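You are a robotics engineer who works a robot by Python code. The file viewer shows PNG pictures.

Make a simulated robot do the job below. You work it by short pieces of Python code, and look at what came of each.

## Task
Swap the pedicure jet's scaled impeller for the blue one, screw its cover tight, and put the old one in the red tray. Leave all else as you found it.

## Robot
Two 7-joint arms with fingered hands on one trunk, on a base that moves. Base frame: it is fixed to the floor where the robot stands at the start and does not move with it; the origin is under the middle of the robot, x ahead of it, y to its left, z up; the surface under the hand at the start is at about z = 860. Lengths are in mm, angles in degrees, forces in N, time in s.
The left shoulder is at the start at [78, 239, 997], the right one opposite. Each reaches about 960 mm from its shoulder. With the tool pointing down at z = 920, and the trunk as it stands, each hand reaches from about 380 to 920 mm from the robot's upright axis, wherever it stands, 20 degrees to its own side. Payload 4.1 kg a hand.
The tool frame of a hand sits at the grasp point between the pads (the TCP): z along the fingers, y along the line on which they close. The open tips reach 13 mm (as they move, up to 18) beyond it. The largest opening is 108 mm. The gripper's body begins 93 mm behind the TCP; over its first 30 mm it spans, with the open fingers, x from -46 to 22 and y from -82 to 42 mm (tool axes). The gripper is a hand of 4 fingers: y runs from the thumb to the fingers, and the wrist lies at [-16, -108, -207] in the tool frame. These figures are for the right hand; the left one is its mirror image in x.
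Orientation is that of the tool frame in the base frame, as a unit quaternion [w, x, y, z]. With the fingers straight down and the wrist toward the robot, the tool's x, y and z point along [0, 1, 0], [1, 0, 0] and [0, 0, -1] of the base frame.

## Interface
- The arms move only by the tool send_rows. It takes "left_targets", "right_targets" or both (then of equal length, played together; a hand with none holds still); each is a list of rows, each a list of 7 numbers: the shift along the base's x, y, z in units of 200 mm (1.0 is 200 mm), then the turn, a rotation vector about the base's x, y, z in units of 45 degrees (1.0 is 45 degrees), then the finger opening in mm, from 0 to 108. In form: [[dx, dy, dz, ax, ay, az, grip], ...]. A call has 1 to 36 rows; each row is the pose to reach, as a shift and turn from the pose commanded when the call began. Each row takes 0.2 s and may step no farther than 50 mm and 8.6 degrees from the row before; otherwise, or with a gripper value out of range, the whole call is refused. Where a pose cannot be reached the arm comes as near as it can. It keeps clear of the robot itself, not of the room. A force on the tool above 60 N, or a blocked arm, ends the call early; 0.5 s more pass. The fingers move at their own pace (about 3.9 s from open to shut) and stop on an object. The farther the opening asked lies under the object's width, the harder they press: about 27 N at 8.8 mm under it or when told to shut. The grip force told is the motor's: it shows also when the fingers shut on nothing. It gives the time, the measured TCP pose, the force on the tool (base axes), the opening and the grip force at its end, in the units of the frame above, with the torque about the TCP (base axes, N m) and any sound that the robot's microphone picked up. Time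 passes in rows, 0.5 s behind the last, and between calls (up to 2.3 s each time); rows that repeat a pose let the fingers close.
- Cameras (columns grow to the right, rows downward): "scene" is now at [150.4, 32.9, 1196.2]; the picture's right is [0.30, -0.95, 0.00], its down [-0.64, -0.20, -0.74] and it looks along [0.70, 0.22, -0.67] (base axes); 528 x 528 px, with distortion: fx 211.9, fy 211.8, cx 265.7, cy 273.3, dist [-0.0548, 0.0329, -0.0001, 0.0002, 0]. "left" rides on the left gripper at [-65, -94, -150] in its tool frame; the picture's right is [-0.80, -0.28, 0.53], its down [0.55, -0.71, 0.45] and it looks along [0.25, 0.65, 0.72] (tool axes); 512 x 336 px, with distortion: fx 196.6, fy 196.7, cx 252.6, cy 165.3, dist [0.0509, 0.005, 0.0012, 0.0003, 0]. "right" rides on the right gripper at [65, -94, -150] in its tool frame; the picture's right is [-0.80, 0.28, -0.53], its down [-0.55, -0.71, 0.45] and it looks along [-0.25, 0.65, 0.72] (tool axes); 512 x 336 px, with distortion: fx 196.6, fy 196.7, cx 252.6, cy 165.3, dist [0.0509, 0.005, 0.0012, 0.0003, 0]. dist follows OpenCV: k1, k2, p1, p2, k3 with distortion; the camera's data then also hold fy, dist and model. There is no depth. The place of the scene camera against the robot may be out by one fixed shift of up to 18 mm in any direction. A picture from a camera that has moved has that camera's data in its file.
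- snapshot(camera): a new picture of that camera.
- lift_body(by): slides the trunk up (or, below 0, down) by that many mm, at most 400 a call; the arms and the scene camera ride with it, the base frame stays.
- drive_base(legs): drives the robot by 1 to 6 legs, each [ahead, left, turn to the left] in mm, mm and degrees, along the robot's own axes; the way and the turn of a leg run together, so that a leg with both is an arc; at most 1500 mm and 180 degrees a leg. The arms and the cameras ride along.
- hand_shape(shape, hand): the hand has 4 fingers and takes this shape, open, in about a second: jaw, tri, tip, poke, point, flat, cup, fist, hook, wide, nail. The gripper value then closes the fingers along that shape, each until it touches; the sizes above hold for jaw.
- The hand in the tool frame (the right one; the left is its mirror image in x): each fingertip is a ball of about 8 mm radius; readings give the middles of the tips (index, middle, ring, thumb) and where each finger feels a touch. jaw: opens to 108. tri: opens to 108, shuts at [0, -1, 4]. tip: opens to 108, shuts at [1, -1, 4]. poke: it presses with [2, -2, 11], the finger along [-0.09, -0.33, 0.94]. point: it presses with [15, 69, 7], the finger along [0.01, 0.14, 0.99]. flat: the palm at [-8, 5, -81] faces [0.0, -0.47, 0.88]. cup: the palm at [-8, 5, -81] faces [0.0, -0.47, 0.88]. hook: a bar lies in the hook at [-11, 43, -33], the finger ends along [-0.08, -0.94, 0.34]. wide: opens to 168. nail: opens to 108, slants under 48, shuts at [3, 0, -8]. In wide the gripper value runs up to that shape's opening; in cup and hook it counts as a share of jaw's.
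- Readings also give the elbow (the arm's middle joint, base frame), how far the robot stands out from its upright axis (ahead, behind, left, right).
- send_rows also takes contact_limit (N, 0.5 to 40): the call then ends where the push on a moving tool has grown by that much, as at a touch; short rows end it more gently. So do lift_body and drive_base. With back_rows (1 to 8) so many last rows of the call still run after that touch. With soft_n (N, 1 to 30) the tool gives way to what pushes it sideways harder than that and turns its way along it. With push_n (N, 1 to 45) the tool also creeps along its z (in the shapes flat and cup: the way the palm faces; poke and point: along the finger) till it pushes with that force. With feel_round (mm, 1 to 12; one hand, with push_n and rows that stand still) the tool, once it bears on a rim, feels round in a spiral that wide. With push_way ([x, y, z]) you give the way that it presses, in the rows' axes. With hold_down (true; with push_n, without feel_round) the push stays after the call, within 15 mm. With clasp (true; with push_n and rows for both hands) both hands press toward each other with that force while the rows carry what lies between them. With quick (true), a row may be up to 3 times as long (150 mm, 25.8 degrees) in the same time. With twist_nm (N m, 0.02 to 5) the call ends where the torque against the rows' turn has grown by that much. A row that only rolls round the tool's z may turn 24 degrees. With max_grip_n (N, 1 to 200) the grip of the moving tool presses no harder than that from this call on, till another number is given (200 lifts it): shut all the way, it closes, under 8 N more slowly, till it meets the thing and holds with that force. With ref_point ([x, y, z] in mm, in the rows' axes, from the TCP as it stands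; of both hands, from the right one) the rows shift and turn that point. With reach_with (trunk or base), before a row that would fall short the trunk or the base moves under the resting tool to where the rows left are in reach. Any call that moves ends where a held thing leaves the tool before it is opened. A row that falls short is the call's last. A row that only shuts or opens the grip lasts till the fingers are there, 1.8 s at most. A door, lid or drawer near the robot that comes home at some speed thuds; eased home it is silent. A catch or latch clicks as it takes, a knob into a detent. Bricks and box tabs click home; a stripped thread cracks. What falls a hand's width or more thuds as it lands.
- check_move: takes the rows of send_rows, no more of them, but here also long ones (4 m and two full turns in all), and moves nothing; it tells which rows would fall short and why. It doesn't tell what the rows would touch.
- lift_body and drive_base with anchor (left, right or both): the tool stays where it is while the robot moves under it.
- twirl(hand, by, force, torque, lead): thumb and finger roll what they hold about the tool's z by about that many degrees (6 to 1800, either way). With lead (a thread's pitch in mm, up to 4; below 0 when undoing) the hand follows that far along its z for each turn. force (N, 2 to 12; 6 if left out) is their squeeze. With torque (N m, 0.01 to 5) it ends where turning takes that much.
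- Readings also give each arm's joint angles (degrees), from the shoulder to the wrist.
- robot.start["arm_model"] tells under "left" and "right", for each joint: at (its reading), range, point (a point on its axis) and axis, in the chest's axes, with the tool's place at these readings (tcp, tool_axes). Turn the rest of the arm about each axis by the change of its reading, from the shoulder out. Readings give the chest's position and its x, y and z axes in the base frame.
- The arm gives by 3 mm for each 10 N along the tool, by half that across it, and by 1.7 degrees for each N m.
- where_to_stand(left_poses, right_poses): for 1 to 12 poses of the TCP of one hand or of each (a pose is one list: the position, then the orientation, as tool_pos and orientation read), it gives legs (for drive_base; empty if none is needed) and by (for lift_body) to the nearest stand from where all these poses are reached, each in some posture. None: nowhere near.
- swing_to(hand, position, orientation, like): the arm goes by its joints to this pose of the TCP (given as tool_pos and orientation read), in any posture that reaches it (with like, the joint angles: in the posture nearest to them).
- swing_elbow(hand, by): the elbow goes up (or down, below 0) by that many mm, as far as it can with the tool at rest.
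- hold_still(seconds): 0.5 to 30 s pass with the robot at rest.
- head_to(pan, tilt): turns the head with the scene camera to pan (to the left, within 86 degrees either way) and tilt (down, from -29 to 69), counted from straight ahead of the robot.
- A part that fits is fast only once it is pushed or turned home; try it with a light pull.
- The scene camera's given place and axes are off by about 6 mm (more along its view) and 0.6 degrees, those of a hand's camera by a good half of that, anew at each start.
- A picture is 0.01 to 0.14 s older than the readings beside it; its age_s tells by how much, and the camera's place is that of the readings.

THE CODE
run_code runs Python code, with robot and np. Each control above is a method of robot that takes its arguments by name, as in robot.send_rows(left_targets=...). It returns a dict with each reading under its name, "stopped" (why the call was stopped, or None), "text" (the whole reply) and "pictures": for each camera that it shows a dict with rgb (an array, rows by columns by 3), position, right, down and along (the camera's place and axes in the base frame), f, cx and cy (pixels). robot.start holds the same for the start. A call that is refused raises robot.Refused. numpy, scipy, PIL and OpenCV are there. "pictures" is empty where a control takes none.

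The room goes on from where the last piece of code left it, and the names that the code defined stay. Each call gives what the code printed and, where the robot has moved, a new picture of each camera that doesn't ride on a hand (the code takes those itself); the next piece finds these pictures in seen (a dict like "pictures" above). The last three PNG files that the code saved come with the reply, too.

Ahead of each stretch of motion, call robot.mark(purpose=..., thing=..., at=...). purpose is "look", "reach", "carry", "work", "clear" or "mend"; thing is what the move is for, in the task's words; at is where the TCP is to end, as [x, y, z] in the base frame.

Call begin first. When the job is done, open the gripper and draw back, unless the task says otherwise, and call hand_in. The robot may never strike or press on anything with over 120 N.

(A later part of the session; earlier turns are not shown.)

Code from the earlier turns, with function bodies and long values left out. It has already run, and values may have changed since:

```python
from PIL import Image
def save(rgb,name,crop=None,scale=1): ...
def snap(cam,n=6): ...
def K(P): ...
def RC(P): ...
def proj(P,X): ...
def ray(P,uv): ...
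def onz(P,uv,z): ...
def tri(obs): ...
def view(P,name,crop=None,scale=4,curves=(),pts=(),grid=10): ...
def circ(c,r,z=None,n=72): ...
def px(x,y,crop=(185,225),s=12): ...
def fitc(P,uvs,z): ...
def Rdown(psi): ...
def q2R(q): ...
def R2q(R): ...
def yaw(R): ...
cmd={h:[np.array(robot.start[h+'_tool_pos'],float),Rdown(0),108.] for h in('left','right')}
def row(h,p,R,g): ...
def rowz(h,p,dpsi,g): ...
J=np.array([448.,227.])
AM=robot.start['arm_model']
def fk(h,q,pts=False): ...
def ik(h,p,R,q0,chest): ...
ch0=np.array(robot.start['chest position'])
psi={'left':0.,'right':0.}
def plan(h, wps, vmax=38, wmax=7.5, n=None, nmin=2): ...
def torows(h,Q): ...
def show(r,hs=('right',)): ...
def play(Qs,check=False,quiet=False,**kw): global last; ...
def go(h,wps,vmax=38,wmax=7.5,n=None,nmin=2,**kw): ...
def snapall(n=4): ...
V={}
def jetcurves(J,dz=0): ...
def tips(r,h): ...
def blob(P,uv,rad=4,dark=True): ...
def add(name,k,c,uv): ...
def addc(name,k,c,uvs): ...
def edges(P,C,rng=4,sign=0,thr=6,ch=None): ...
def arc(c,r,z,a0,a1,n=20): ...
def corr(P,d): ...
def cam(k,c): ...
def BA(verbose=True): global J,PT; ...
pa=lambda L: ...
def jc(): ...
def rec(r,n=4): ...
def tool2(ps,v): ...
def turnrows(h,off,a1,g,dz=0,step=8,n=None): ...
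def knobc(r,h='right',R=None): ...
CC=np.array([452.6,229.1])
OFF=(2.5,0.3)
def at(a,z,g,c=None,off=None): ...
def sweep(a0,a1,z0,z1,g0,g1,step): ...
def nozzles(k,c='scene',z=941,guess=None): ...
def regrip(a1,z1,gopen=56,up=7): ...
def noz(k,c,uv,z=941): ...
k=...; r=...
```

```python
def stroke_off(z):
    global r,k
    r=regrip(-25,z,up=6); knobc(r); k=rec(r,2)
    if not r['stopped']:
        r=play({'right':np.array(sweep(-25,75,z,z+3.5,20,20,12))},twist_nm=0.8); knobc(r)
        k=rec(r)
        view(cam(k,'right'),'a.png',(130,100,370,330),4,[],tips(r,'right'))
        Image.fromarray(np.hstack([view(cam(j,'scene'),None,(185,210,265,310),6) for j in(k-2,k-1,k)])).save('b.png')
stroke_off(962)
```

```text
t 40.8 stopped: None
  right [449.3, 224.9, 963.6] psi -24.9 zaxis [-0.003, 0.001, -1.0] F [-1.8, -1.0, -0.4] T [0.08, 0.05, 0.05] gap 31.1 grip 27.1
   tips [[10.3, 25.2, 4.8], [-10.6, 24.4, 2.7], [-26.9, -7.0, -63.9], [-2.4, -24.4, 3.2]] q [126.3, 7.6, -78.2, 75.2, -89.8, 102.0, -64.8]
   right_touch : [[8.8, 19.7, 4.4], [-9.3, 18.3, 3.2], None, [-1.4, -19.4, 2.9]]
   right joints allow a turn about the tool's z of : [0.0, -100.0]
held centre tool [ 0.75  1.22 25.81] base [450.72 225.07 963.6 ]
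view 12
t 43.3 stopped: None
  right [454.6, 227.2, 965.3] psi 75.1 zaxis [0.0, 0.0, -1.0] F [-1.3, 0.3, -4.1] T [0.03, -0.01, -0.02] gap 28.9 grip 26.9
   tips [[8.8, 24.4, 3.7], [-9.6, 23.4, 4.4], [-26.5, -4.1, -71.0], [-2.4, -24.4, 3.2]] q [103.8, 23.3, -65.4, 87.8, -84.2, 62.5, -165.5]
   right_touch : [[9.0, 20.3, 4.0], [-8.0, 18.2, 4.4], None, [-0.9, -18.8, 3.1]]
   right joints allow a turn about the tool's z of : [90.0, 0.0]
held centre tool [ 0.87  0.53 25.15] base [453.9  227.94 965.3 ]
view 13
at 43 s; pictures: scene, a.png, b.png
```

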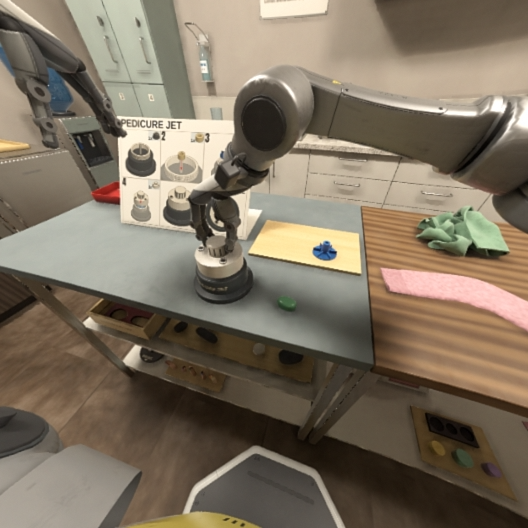

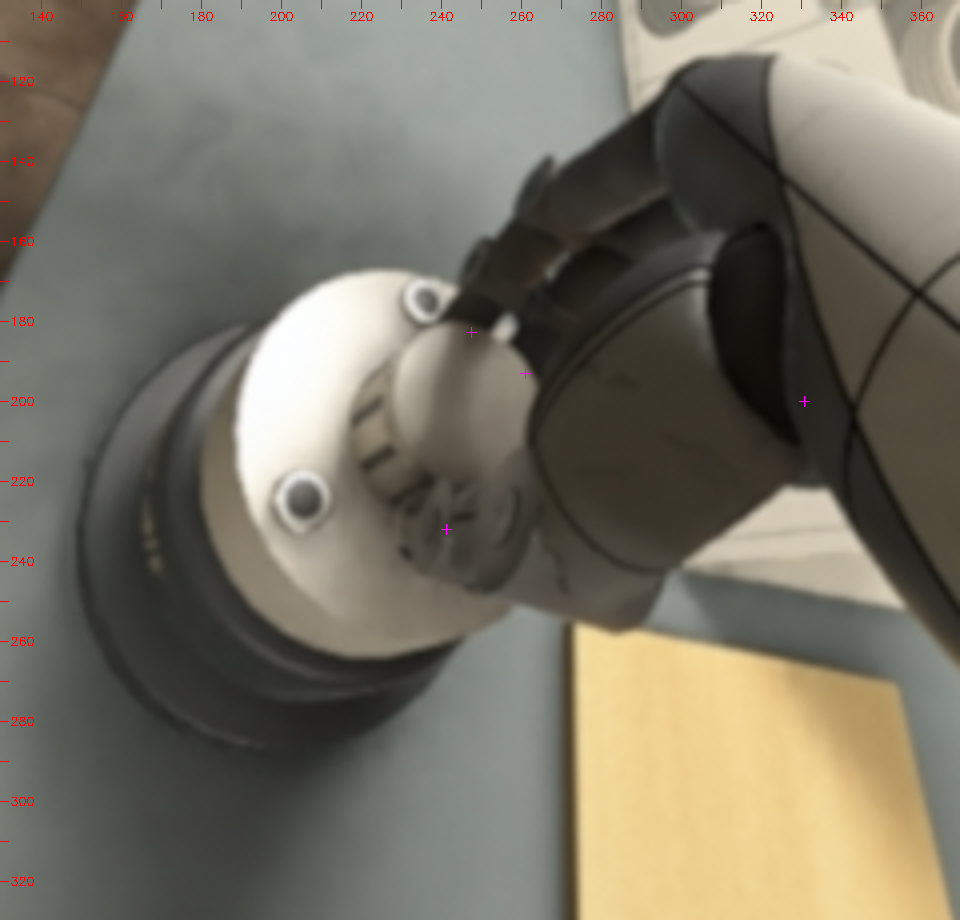

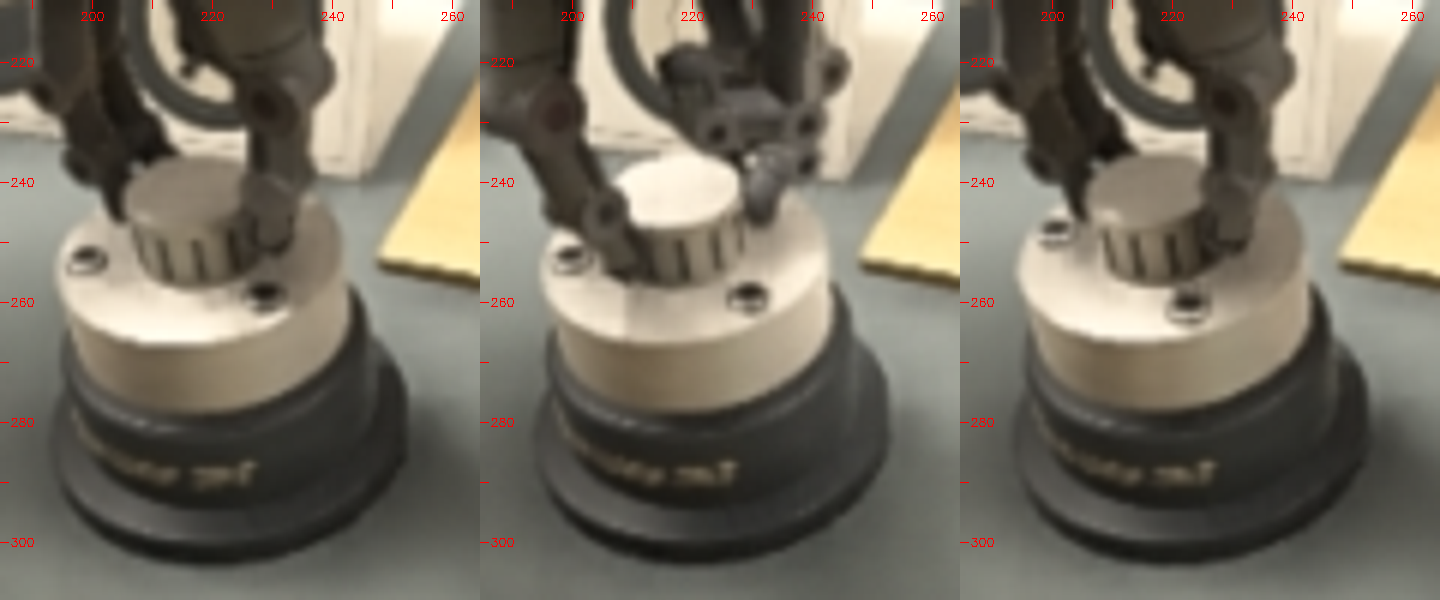

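```python
stroke_off(962.5)
```

```text
t 49.2 stopped: None
  right [449.4, 225.5, 963.2] psi -24.7 zaxis [-0.004, -0.0, -1.0] F [-2.7, -0.8, 1.1] T [0.04, 0.0, 0.08] gap 34.1 grip 26.7
   tips [[8.7, 25.6, 3.9], [-9.3, 22.6, 2.8], [-27.1, -8.0, -65.3], [-2.4, -25.5, 2.5]] q [127.0, 7.8, -79.1, 75.3, -88.8, 101.1, -65.0]
   right_touch : [[8.4, 20.9, 3.4], [-6.1, 18.8, 3.3], None, [-0.1, -19.9, 1.5]]
   right joints allow a turn about the tool's z of : [0.0, -100.0]
held centre tool [ 3.73 -0.08 26.15] base [450.89 228.92 963.19]
view 14
t 51.8 stopped: None
  right [453.8, 226.5, 964.3] psi 74.9 zaxis [0.002, 0.002, -1.0] F [0.0, 0.6, -7.5] T [0.01, -0.02, -0.07] gap 32.1 grip 27.0
   tips [[8.7, 25.6, 3.9], [-9.3, 22.6, 2.8], [-27.1, -3.8, -70.6], [-1.3, -24.4, 2.3]] q [104.1, 23.6, -65.7, 88.1, -84.1, 62.2, -165.1]
   right_touch : [[7.8, 20.6, 3.9], [-6.9, 20.1, 3.3], None, [-0.2, -18.8, 2.5]]
   right joints allow a turn about the tool's z of : [90.0, 0.0]
held centre tool [ 3.61  0.62 25.5 ] base [450.47 228.04 964.3 ]
view 15
at 52 s; pictures: scene, a.png, b.png
```

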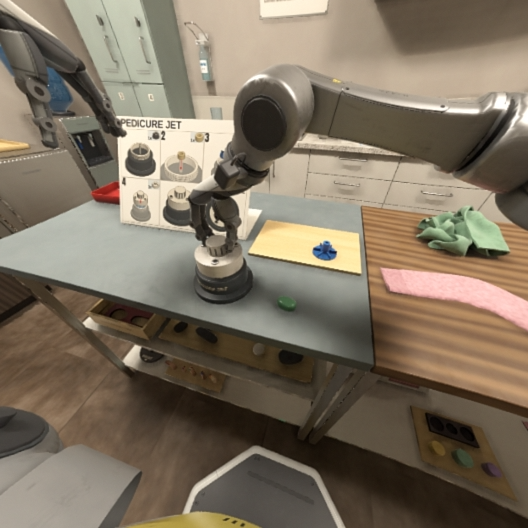

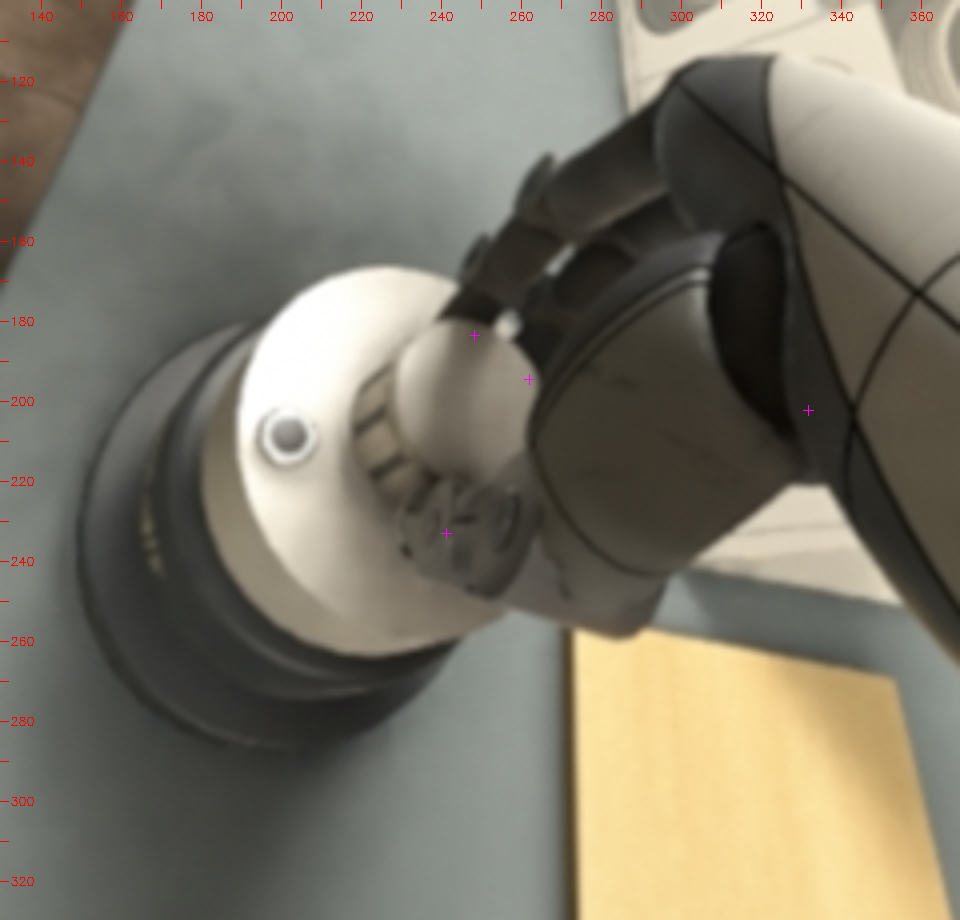

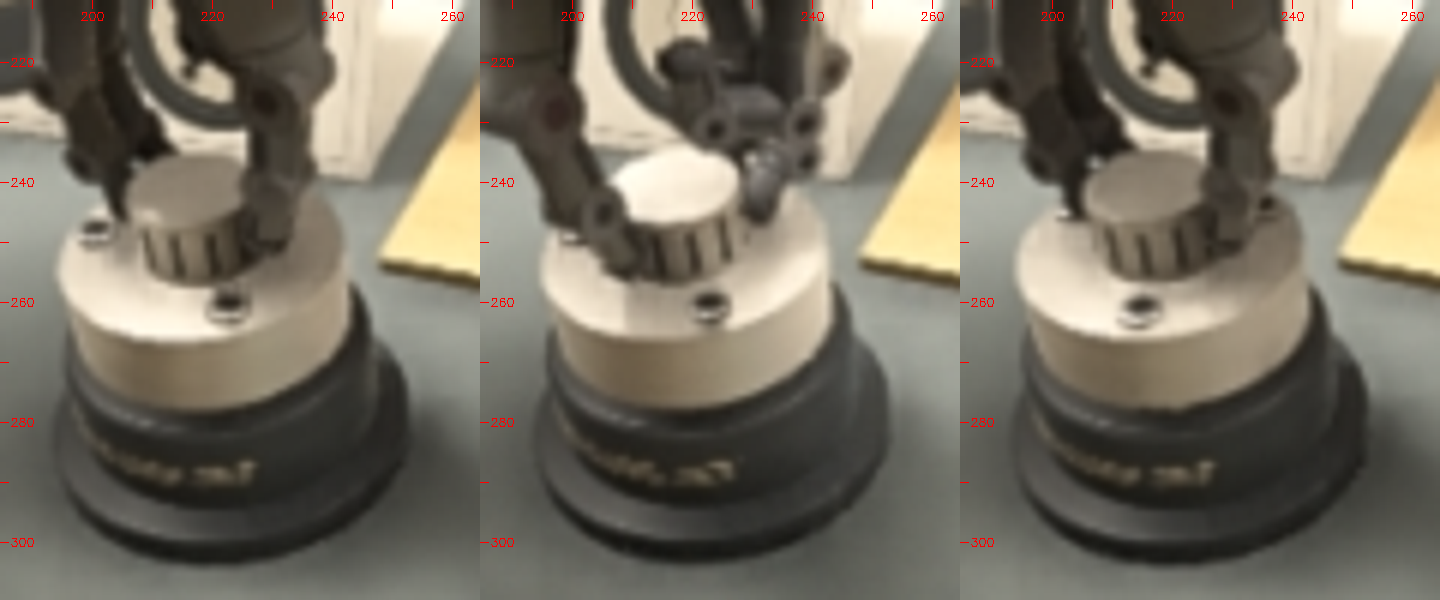

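```python
stroke_off(963)
```

```text
t 57.7 stopped: None
  right [449.8, 225.4, 963.1] psi -24.8 zaxis [-0.003, 0.001, -1.0] F [-1.5, -2.0, 1.1] T [0.04, 0.03, 0.06] gap 32.0 grip 26.8
   tips [[8.7, 25.6, 3.9], [-9.3, 22.0, 2.3], [-27.1, -6.4, -65.7], [-2.0, -25.0, 2.6]] q [126.6, 7.8, -78.4, 75.4, -89.4, 101.8, -64.7]
   right_touch : [[9.6, 21.1, 4.3], [-5.9, 17.0, 2.9], None, [0.4, -20.2, 2.4]]
   right joints allow a turn about the tool's z of : [0.0, -100.0]
held centre tool [ 4.45  0.07 25.88] base [451.73 229.41 963.1 ]
view 16
t 60.2 stopped: None
  right [454.9, 226.8, 964.6] psi 74.8 zaxis [-0.006, 0.003, -1.0] F [3.4, -0.7, -5.8] T [0.0, 0.0, -0.05] gap 30.1 grip 26.7
   tips [[9.8, 26.5, 6.0], [-10.4, 21.8, 3.4], [-27.8, -5.1, -70.9], [-2.0, -25.0, 2.6]] q [103.5, 23.3, -65.0, 87.9, -84.5, 62.7, -165.1]
   right_touch : [[7.6, 21.6, 5.1], [-7.0, 17.9, 3.7], None, [0.9, -20.1, 3.2]]
   right joints allow a turn about the tool's z of : [90.0, 0.0]
held centre tool [ 5.21  0.45 26.45] base [449.98 228.6  964.63]
view 17
at 60 s; pictures: scene, a.png, b.png
```

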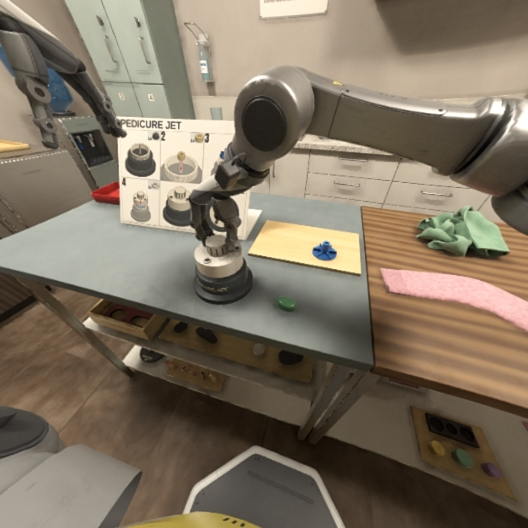

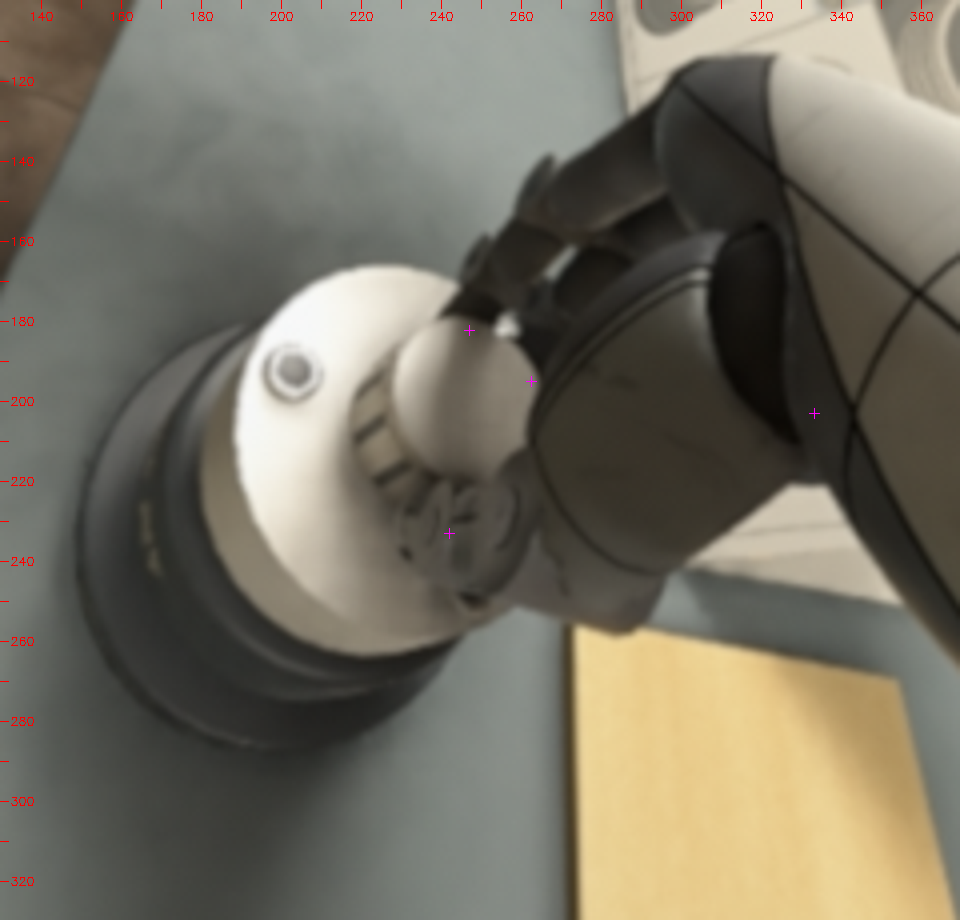

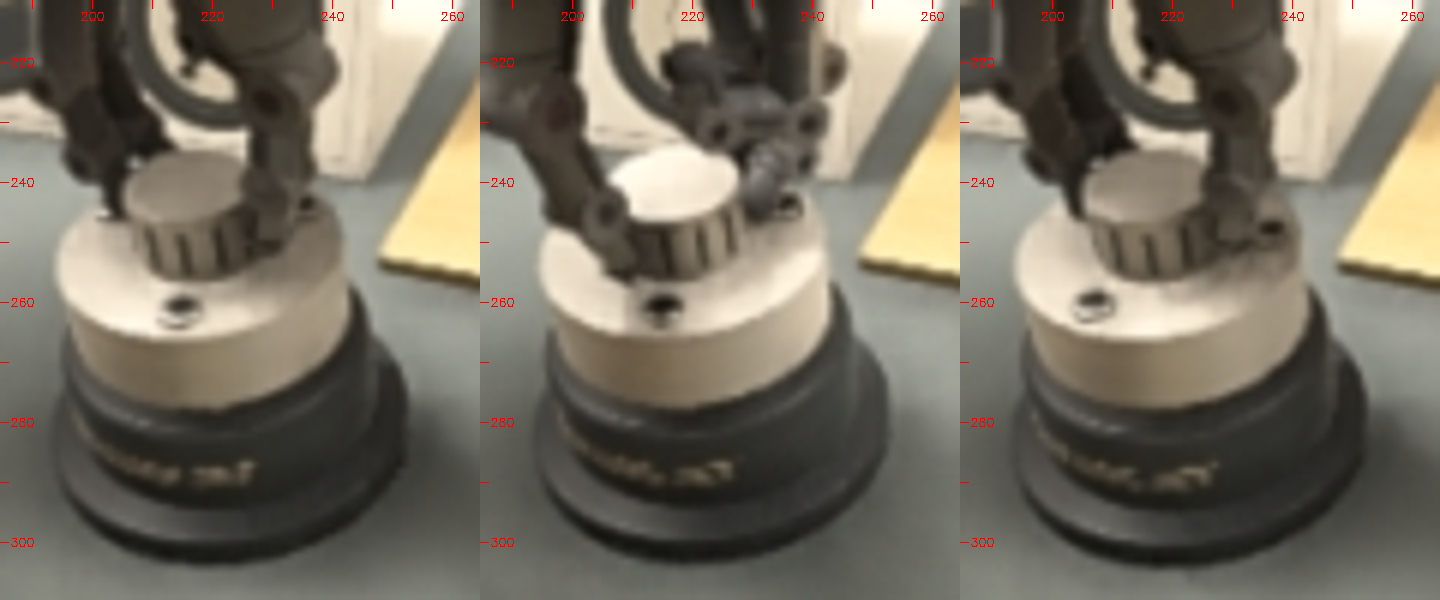

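```python
stroke_off(963.7)
from scipy.ndimage import map_coordinates
def edgey(k,x0,x1,y0,y1,sign):
    g=V[k]['scene']['rgb'].astype(float).mean(2)[y0:y1,x0:x1].mean(1); d=np.diff(g)*sign; j=d.argmax(); a=max(0,j-2); w=np.clip(d[a:j+3],0,None)
    return y0+.5+(w@np.arange(a,a+len(w)))/w.sum()
for j in V: 
    b=edgey(j,214,222,299,308,1); print(j,round(edgey(j,212,219,273,284,-1)-b,2),round(b,2))
```

```text
t 66.5 stopped: None
  right [449.5, 224.6, 964.8] psi -25.1 zaxis [0.0, 0.0, -1.0] F [-1.9, -0.8, 1.2] T [0.04, -0.01, -0.07] gap 29.2 grip 27.4
   tips [[9.1, 25.0, 3.7], [-9.9, 22.1, 4.6], [-26.6, -7.8, -66.9], [-2.0, -25.0, 2.6]] q [127.1, 7.8, -79.3, 75.4, -88.7, 101.0, -64.6]
   right_touch : [[8.6, 19.6, 4.1], [-7.2, 17.9, 4.3], None, [-0.3, -20.1, 3.8]]
   right joints allow a turn about the tool's z of : [0.0, -100.0]
held centre tool [ 3.18  0.08 25.61] base [450.92 227.45 964.8 ]
view 18
t 69.1 stopped: None
  right [453.3, 228.2, 967.1] psi 74.7 zaxis [0.004, -0.001, -1.0] F [0.6, 0.4, -0.5] T [0.01, -0.03, -0.01] gap 28.7 grip 18.6
   tips [[10.5, 24.7, 5.5], [-10.2, 21.7, 4.2], [-26.1, -4.2, -71.7], [-2.0, -25.0, 2.6]] q [104.1, 23.3, -65.3, 87.8, -84.4, 62.7, -165.0]
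   right_touch : [[10.0, 19.6, 4.6], [-7.1, 16.8, 4.3], None, [-1.0, -19.7, 2.7]]
   right joints allow a turn about the tool's z of : [90.0, 0.0]
held centre tool [ 3.51  0.04 25.64] base [449.93 229.16 967.09]
view 19
0 -24.41 303.48
1 -24.39 303.47
2 -22.68 303.36
3 -22.57 303.25
4 -22.67 303.33
5 -24.65 303.46
6 -22.82 303.2
7 -25.18 303.7
8 -23.05 303.27
9 -25.6 303.71
10 -25.57 303.37
11 -25.92 303.99
12 -25.81 303.78
13 -26.14 303.83
14 -26.16 303.58
15 -26.43 303.84
16 -26.3 303.62
17 -27.01 304.33
18 -26.85 304.0
19 -27.56 304.09
at 69 s; pictures: scene, a.png, b.png
```

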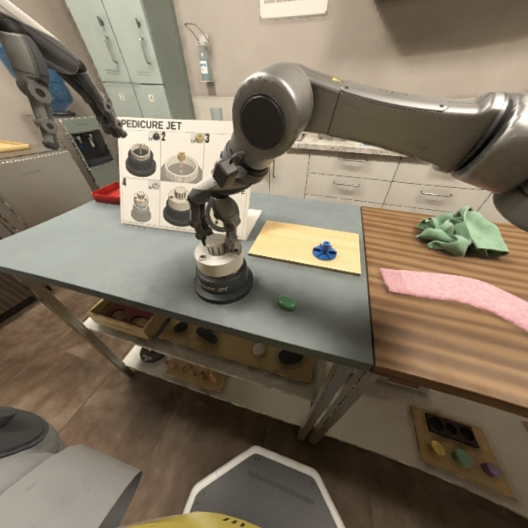

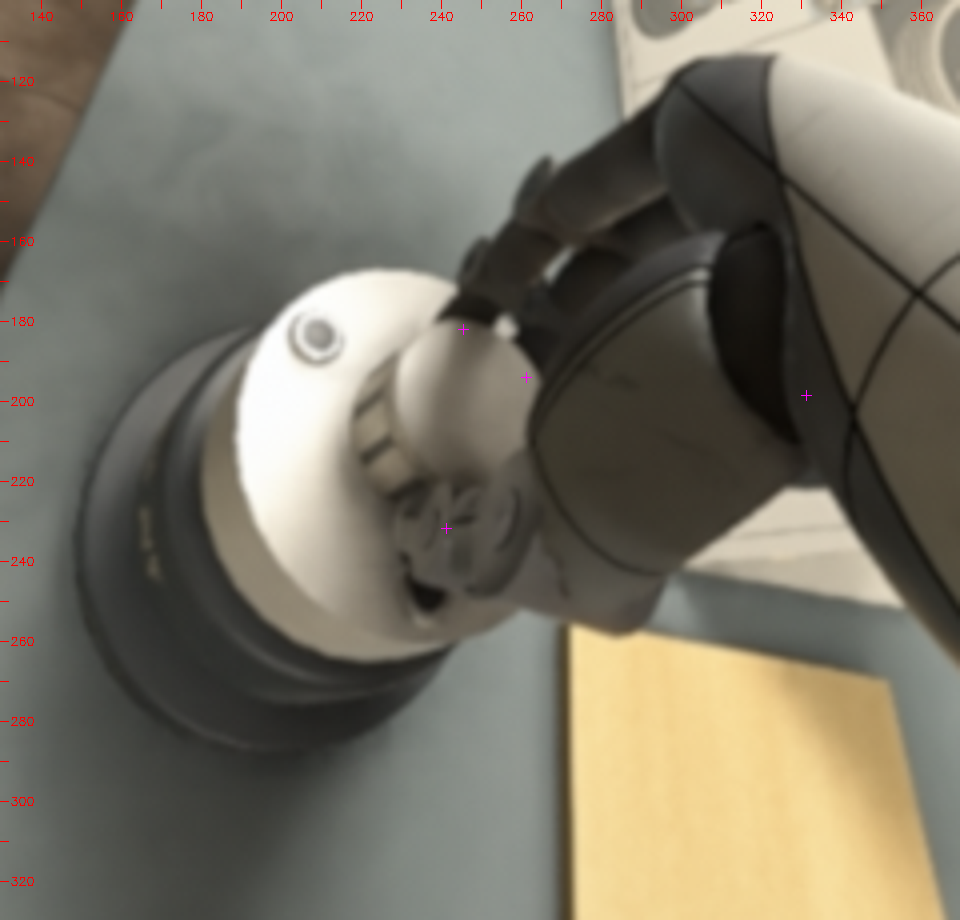

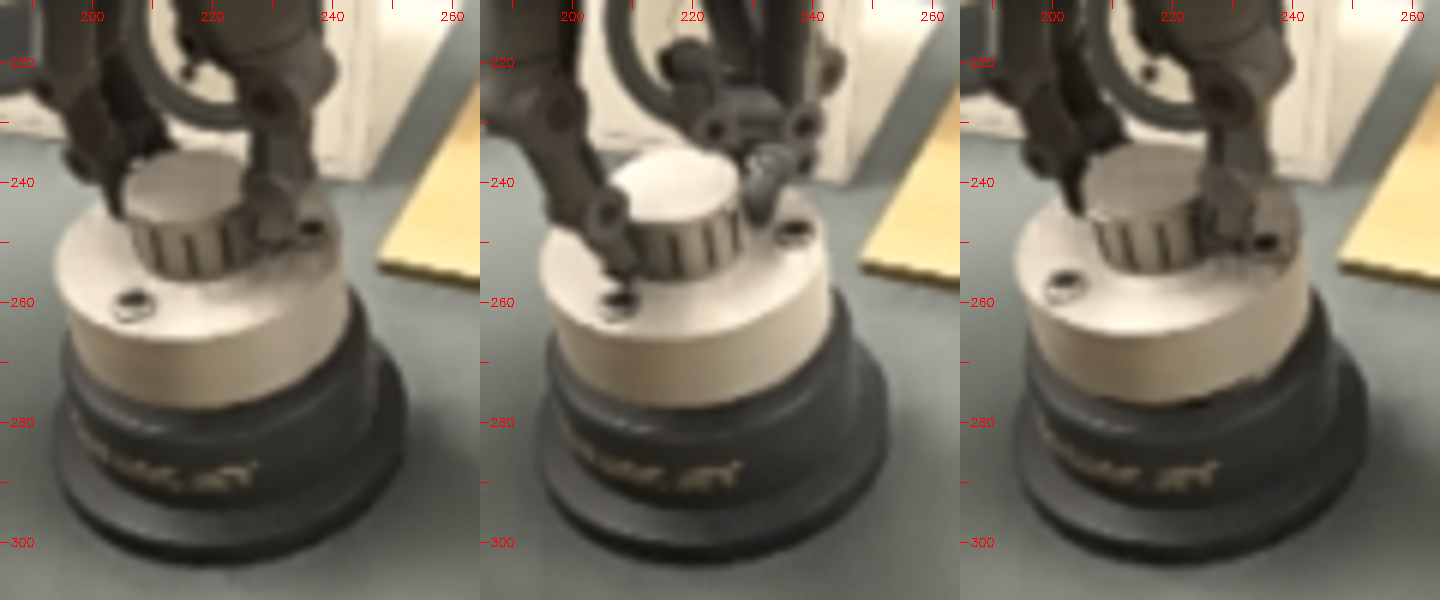

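```python
print(cmd['right'][0])
COVER_FREE=(cmd['right'][0].copy(),k)
robot.mark(purpose='carry',thing="the jet's cover (set it aside)",at=[490,-15,908])
p=cmd['right'][0].copy()
r=go('right',[[p[0],p[1],1012,75,20]],vmax=8,contact_limit=8)
k=rec(r)
view(cam(k,'right'),'a.png',(130,100,370,330),4,[],tips(r,'right'))
view(cam(k,'scene'),'b.png',(175,190,275,310),8)
```

```text
[454.94 228.16 967.2 ]
t 71.6 stopped: None
  right [454.8, 226.9, 1012.7] psi 75.1 zaxis [0.002, -0.0, -1.0] F [-0.2, -0.8, -0.6] T [0.02, 0.01, 0.02] gap 28.2 grip 25.4
   tips [[11.4, 24.0, 3.6], [-9.0, 20.8, 3.9], [-26.1, -4.2, -71.7], [-2.0, -25.0, 2.6]] q [107.1, 23.5, -62.7, 84.2, -80.6, 66.2, -167.4]
   right_touch : [[10.6, 19.7, 3.9], [-7.3, 16.9, 3.0], None, [-1.4, -20.1, 3.5]]
   right joints allow a turn about the tool's z of : [90.0, 0.0]
view 20
at 72 s; pictures: scene, a.png, b.png
```

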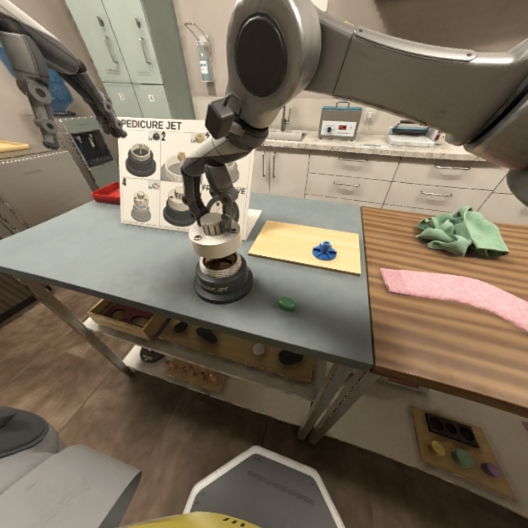

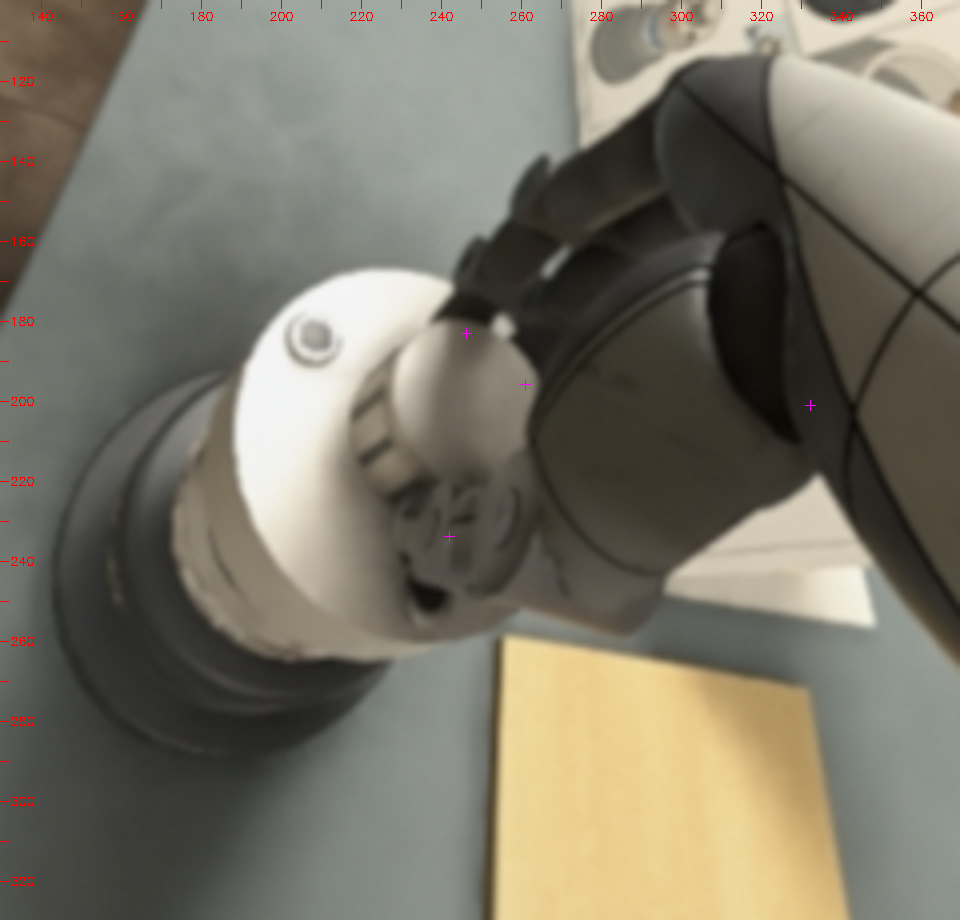

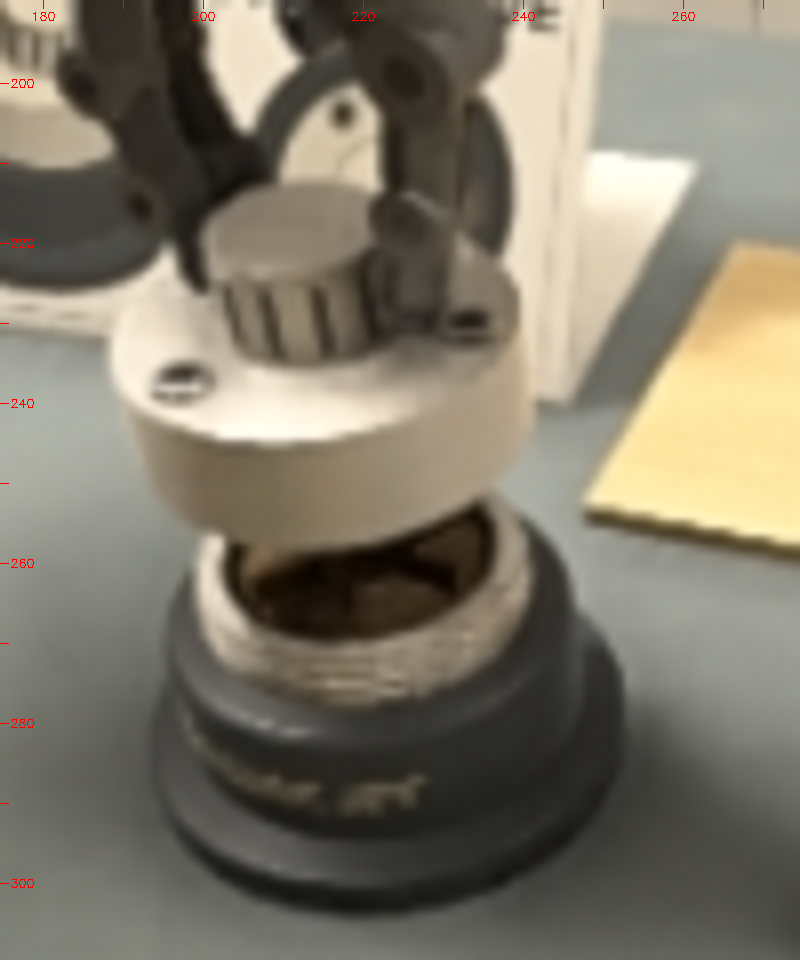

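```python
def chk(h,wps):
    print(robot.check_move(**{h+'_targets':[rowz(h,w[:3],w[3]-psi[h],w[4]) for w in wps]})['text'])
chk('right',[[460,190,1022,70,20],[485,20,970,60,20],[490,-15,908,60,20],[490,-15,960,60,60],[618,22,950,30,40],[618,22,895,30,40],[618,22,1000,30,40],[452,228,1000,40,40],[452,228,945,40,40]])
chk('left',[[452,400,1060,-50,50]])
for a in (-40,-60,-80,-100):
    q,e=ik('left',np.array([452,228,945.]),Rdown(a),np.array(AM['left']['at']),ch0); print(a,q.round(),round(e,1),(fk('left',q,True)[2][[3,5]]+ch0).round())
view(cam(k,'scene'),'b.png',(175,190,400,380),4,[circ([490,-15],48,859),circ([490,-15],48,889)])
```

```text
every row is in reach
right fingertips at the last pose, as now bent (base frame): [[462.0, 250.0, 942.0], [473.0, 234.0, 942.0], [465.0, 203.0, 1017.0], [433.0, 209.0, 943.0]]
every row is in reach
left fingertips at the last pose, as now bent (base frame): [[482.0, 346.0, 1058.0], [497.0, 357.0, 1058.0], [511.0, 369.0, 1062.0], [415.0, 449.0, 1060.0]]
-40 [ -8. 135.  23. 142. 112. -27.  24.] 0.3 [[ 121.  502. 1272.]
 [ 380.  310. 1152.]]
-60 [-19. 132.  35. 133. 139. -35. -16.] 0.0 [[ 143.  515. 1252.]
 [ 412.  330. 1152.]]
-80 [ 47.  71.  -8. 133. 116. -86.  -7.] 0.0 [[ 274.  570.  970.]
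 [ 449.  337. 1152.]]
-100 [ 51.  66.  -9. 126. 125. -95. -24.] 0.0 [[ 306.  549.  957.]
 [ 487.  332. 1152.]]
at 72 s; pictures: scene, b.png
```

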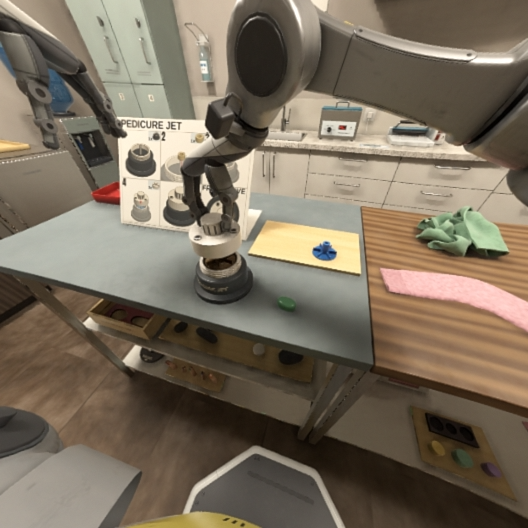

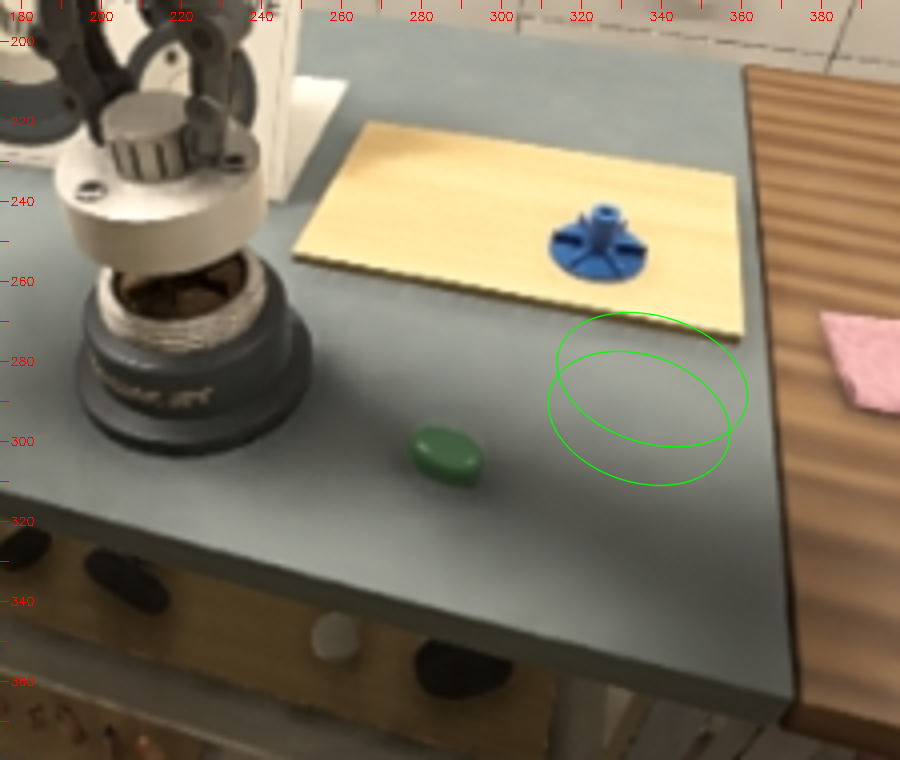

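```python
r=go('right',[[460,190,1020,72,20],[472,110,1010,67,20],[488,-5,950,61,20],[490,-15,918,60,20]])
k=rec(r)
print(np.array(r['right_tool_pos'])-cmd['right'][0])
if not r['stopped']:
    r=go('right',[[490,-15,902,60,20]],vmax=2.5,contact_limit=3)
    k=rec(r)
view(cam(k,'right'),'a.png',None,2.2,[],tips(r,'right'),grid=20)
view(cam(k,'scene'),'b.png',(185,220,265,310),11,grid=5)
view(cam(k,'left'),'c.png',(400,120,512,260),7)
```

```text
t 74.1 stopped: None
  right [489.8, -15.6, 919.2] psi 59.9 zaxis [0.001, -0.002, -1.0] F [-0.3, 0.6, -0.5] T [0.04, 0.02, 0.0] gap 28.1 grip 25.6
   tips [[10.8, 23.8, 4.1], [-9.0, 20.8, 3.9], [-26.1, -4.2, -71.7], [-2.0, -25.0, 2.6]] q [88.3, 56.9, -62.8, 113.8, -87.8, 62.4, -160.8]
   right_touch : [[10.2, 20.2, 4.1], [-6.8, 17.8, 3.1], None, [-1.2, -20.0, 3.4]]
   right joints allow a turn about the tool's z of : [360.0, 0.0]
view 21
[-0.2 -0.6  1.2]
t 76.6 stopped: stopped in row 9 (right hand): the force on the tool changed by as much as was asked; the commanded pose now lies on the row's line, as far along as the tool got
  right [488.7, -16.1, 905.9] psi 59.9 zaxis [0.001, -0.002, -1.0] F [1.0, -0.2, -0.2] T [0.0, 0.01, -0.03] gap 28.4 grip 26.2
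   tips [[10.8, 23.8, 4.1], [-9.0, 20.8, 3.9], [-26.1, -4.2, -71.7], [-2.0, -25.0, 2.6]] q [87.1, 56.9, -63.3, 114.6, -89.2, 61.6, -160.3]
   right_touch : [[9.8, 19.6, 4.5], [-6.5, 17.6, 3.3], None, [-1.3, -20.1, 2.9]]
   right joints allow a turn about the tool's z of : [360.0, 0.0]
   stopped in row 9 (right hand) : the force on the tool changed by as much as was asked; the commanded pose now lies on the row's line, as far along as the tool got
view 22
at 77 s; pictures: scene, a.png, b.png, c.png
```

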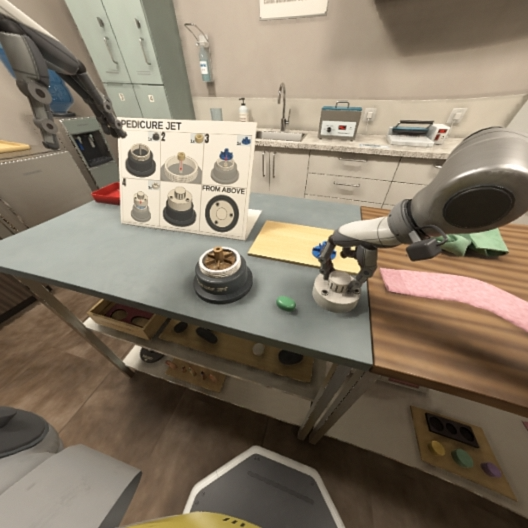

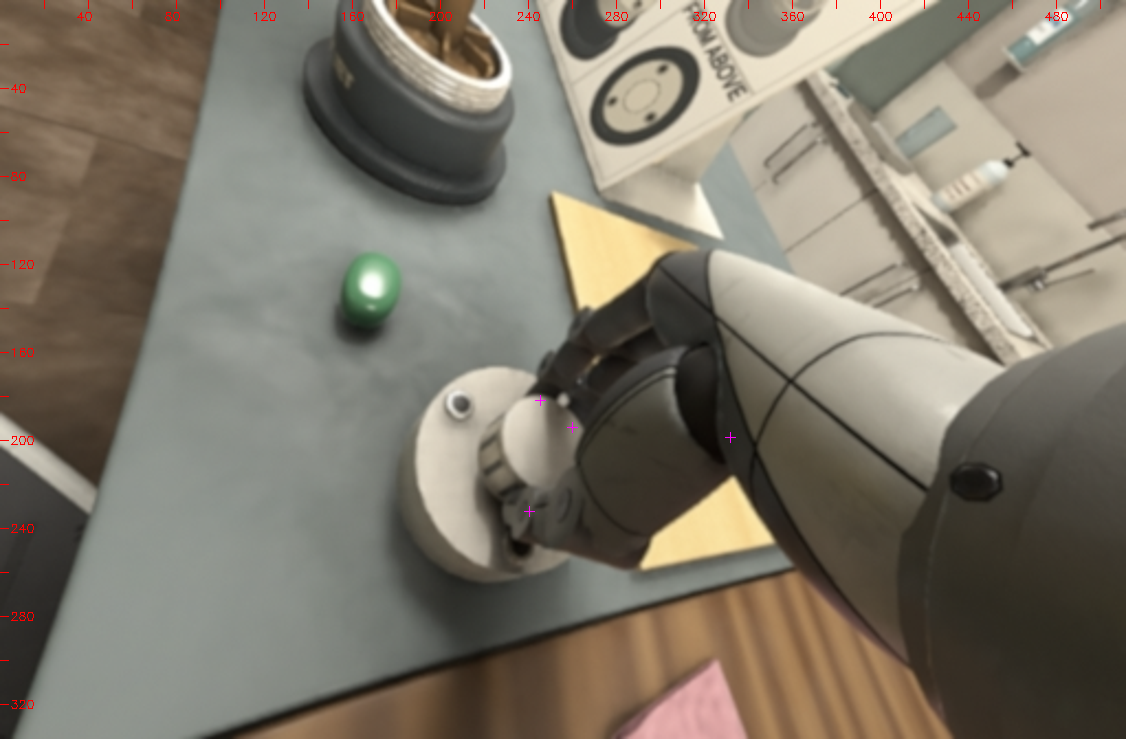

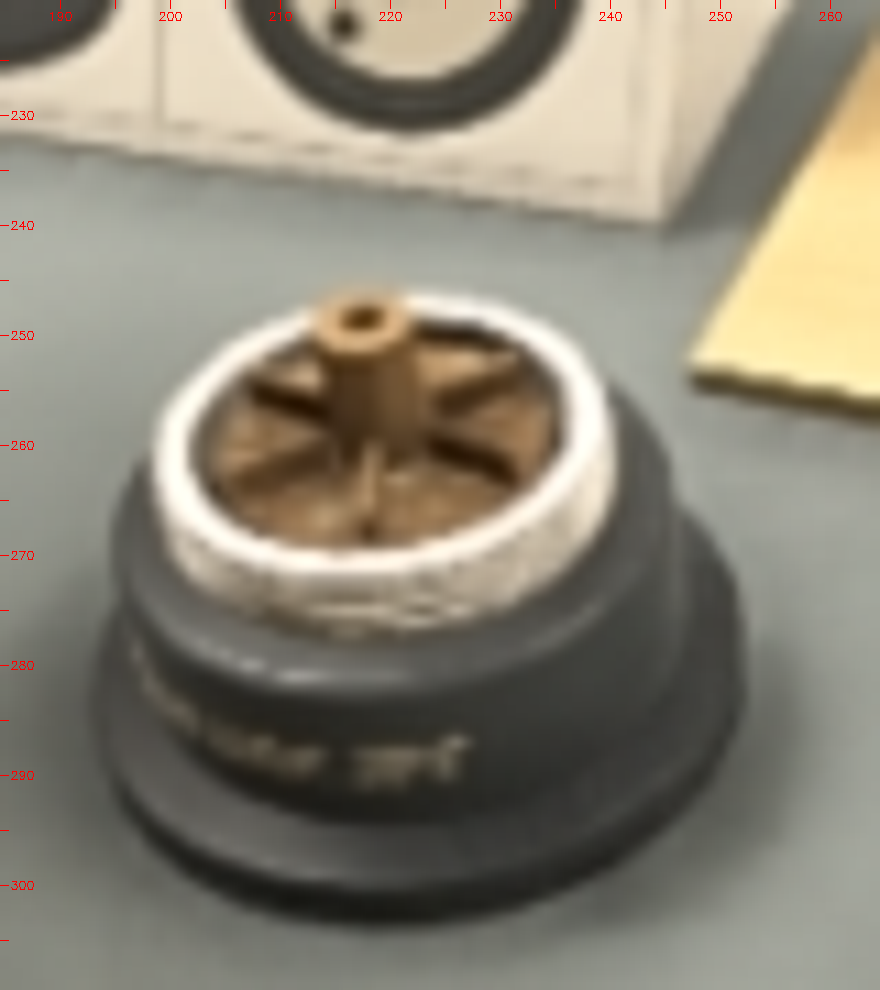

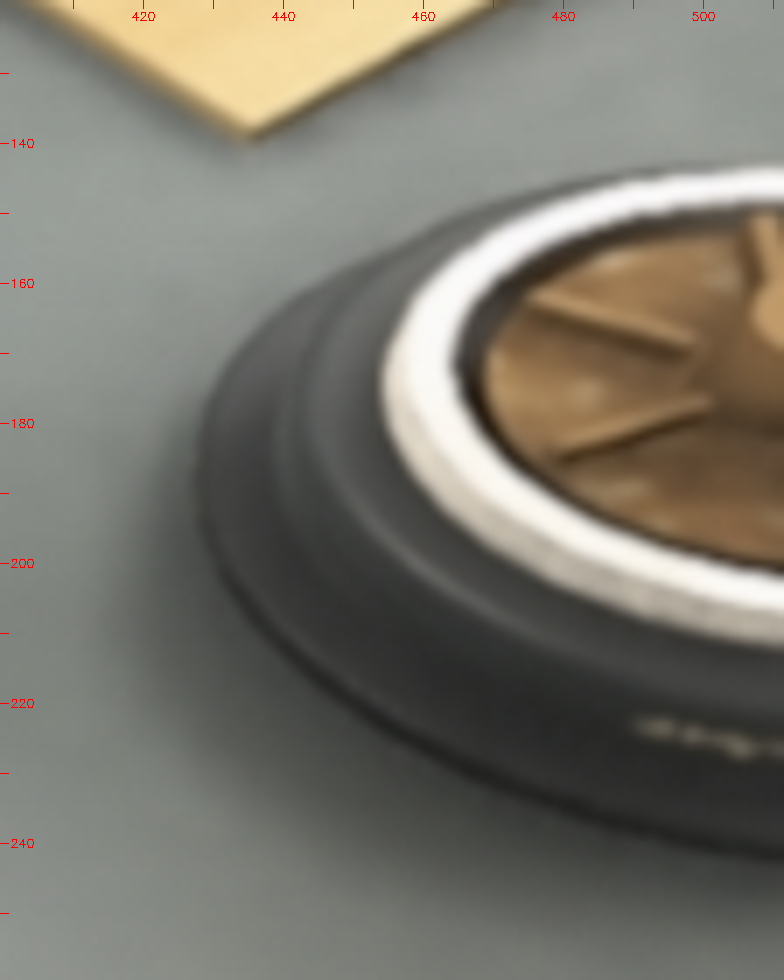

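```python
def setcmd(h,p,a):
    cmd[h][0]=np.array(p,float); psi[h]=a; cmd[h][1]=Rdown(a)
setcmd('right',[490,-15,905.2],60); KOLD=k
chk('right',[[490,-15,940,60,54],[617,21,930,55,38],[617,21,895,55,38],[560,100,1000,55,38],[452,228,1000,55,38],[452,228,945,55,38]])
robot.mark(purpose='clear',thing="the jet's cover",at=[490,-15,935])
r=play({'right':np.array([[490,-15,905.2,60,54],[490,-15,915,60,54],[492,-14,935,60,54]])},quiet=True)
robot.mark(purpose='reach',thing="the blue impeller",at=[618,22,895])
r=go('right',[[560,5,945,57,46],[618,21,925,55,38]],vmax=32)
k=rec(r)
view(cam(k,'right'),'a.png',None,2.2,[],tips(r,'right'),grid=20)
view(cam(k,'right'),'b.png',(180,150,300,270),8,[circ(PT['E'],9),circ(PT['E'],31,866)],tips(r,'right'))
view(cam(k,'scene'),'c.png',(290,200,380,320),8,[circ(PT['E'],9),circ(PT['E'],31,866)],tips(r,'right'))
```

```text
every row is in reach
right fingertips at the last pose, as now bent (base frame): [[456.0, 252.0, 941.0], [471.0, 239.0, 941.0], [471.0, 208.0, 1016.0], [438.0, 205.0, 942.0]]
t 80.5 stopped: None
  right [617.1, 19.6, 924.5] psi 55.1 zaxis [-0.001, 0.003, -1.0] F [-0.2, 1.0, 0.3] T [-0.01, -0.03, 0.03] gap 36.5 grip 0.0
   tips [[8.8, 26.0, 3.9], [-9.0, 26.2, 3.8], [-27.1, -8.0, -60.2], [-2.0, -27.1, 3.2]] q [87.1, 44.8, -60.3, 88.2, -89.5, 66.2, -172.4]
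   right joints allow a turn about the tool's z of : [190.0, 0.0]
view 23
at 80 s; pictures: scene, a.png, b.png, c.png
```

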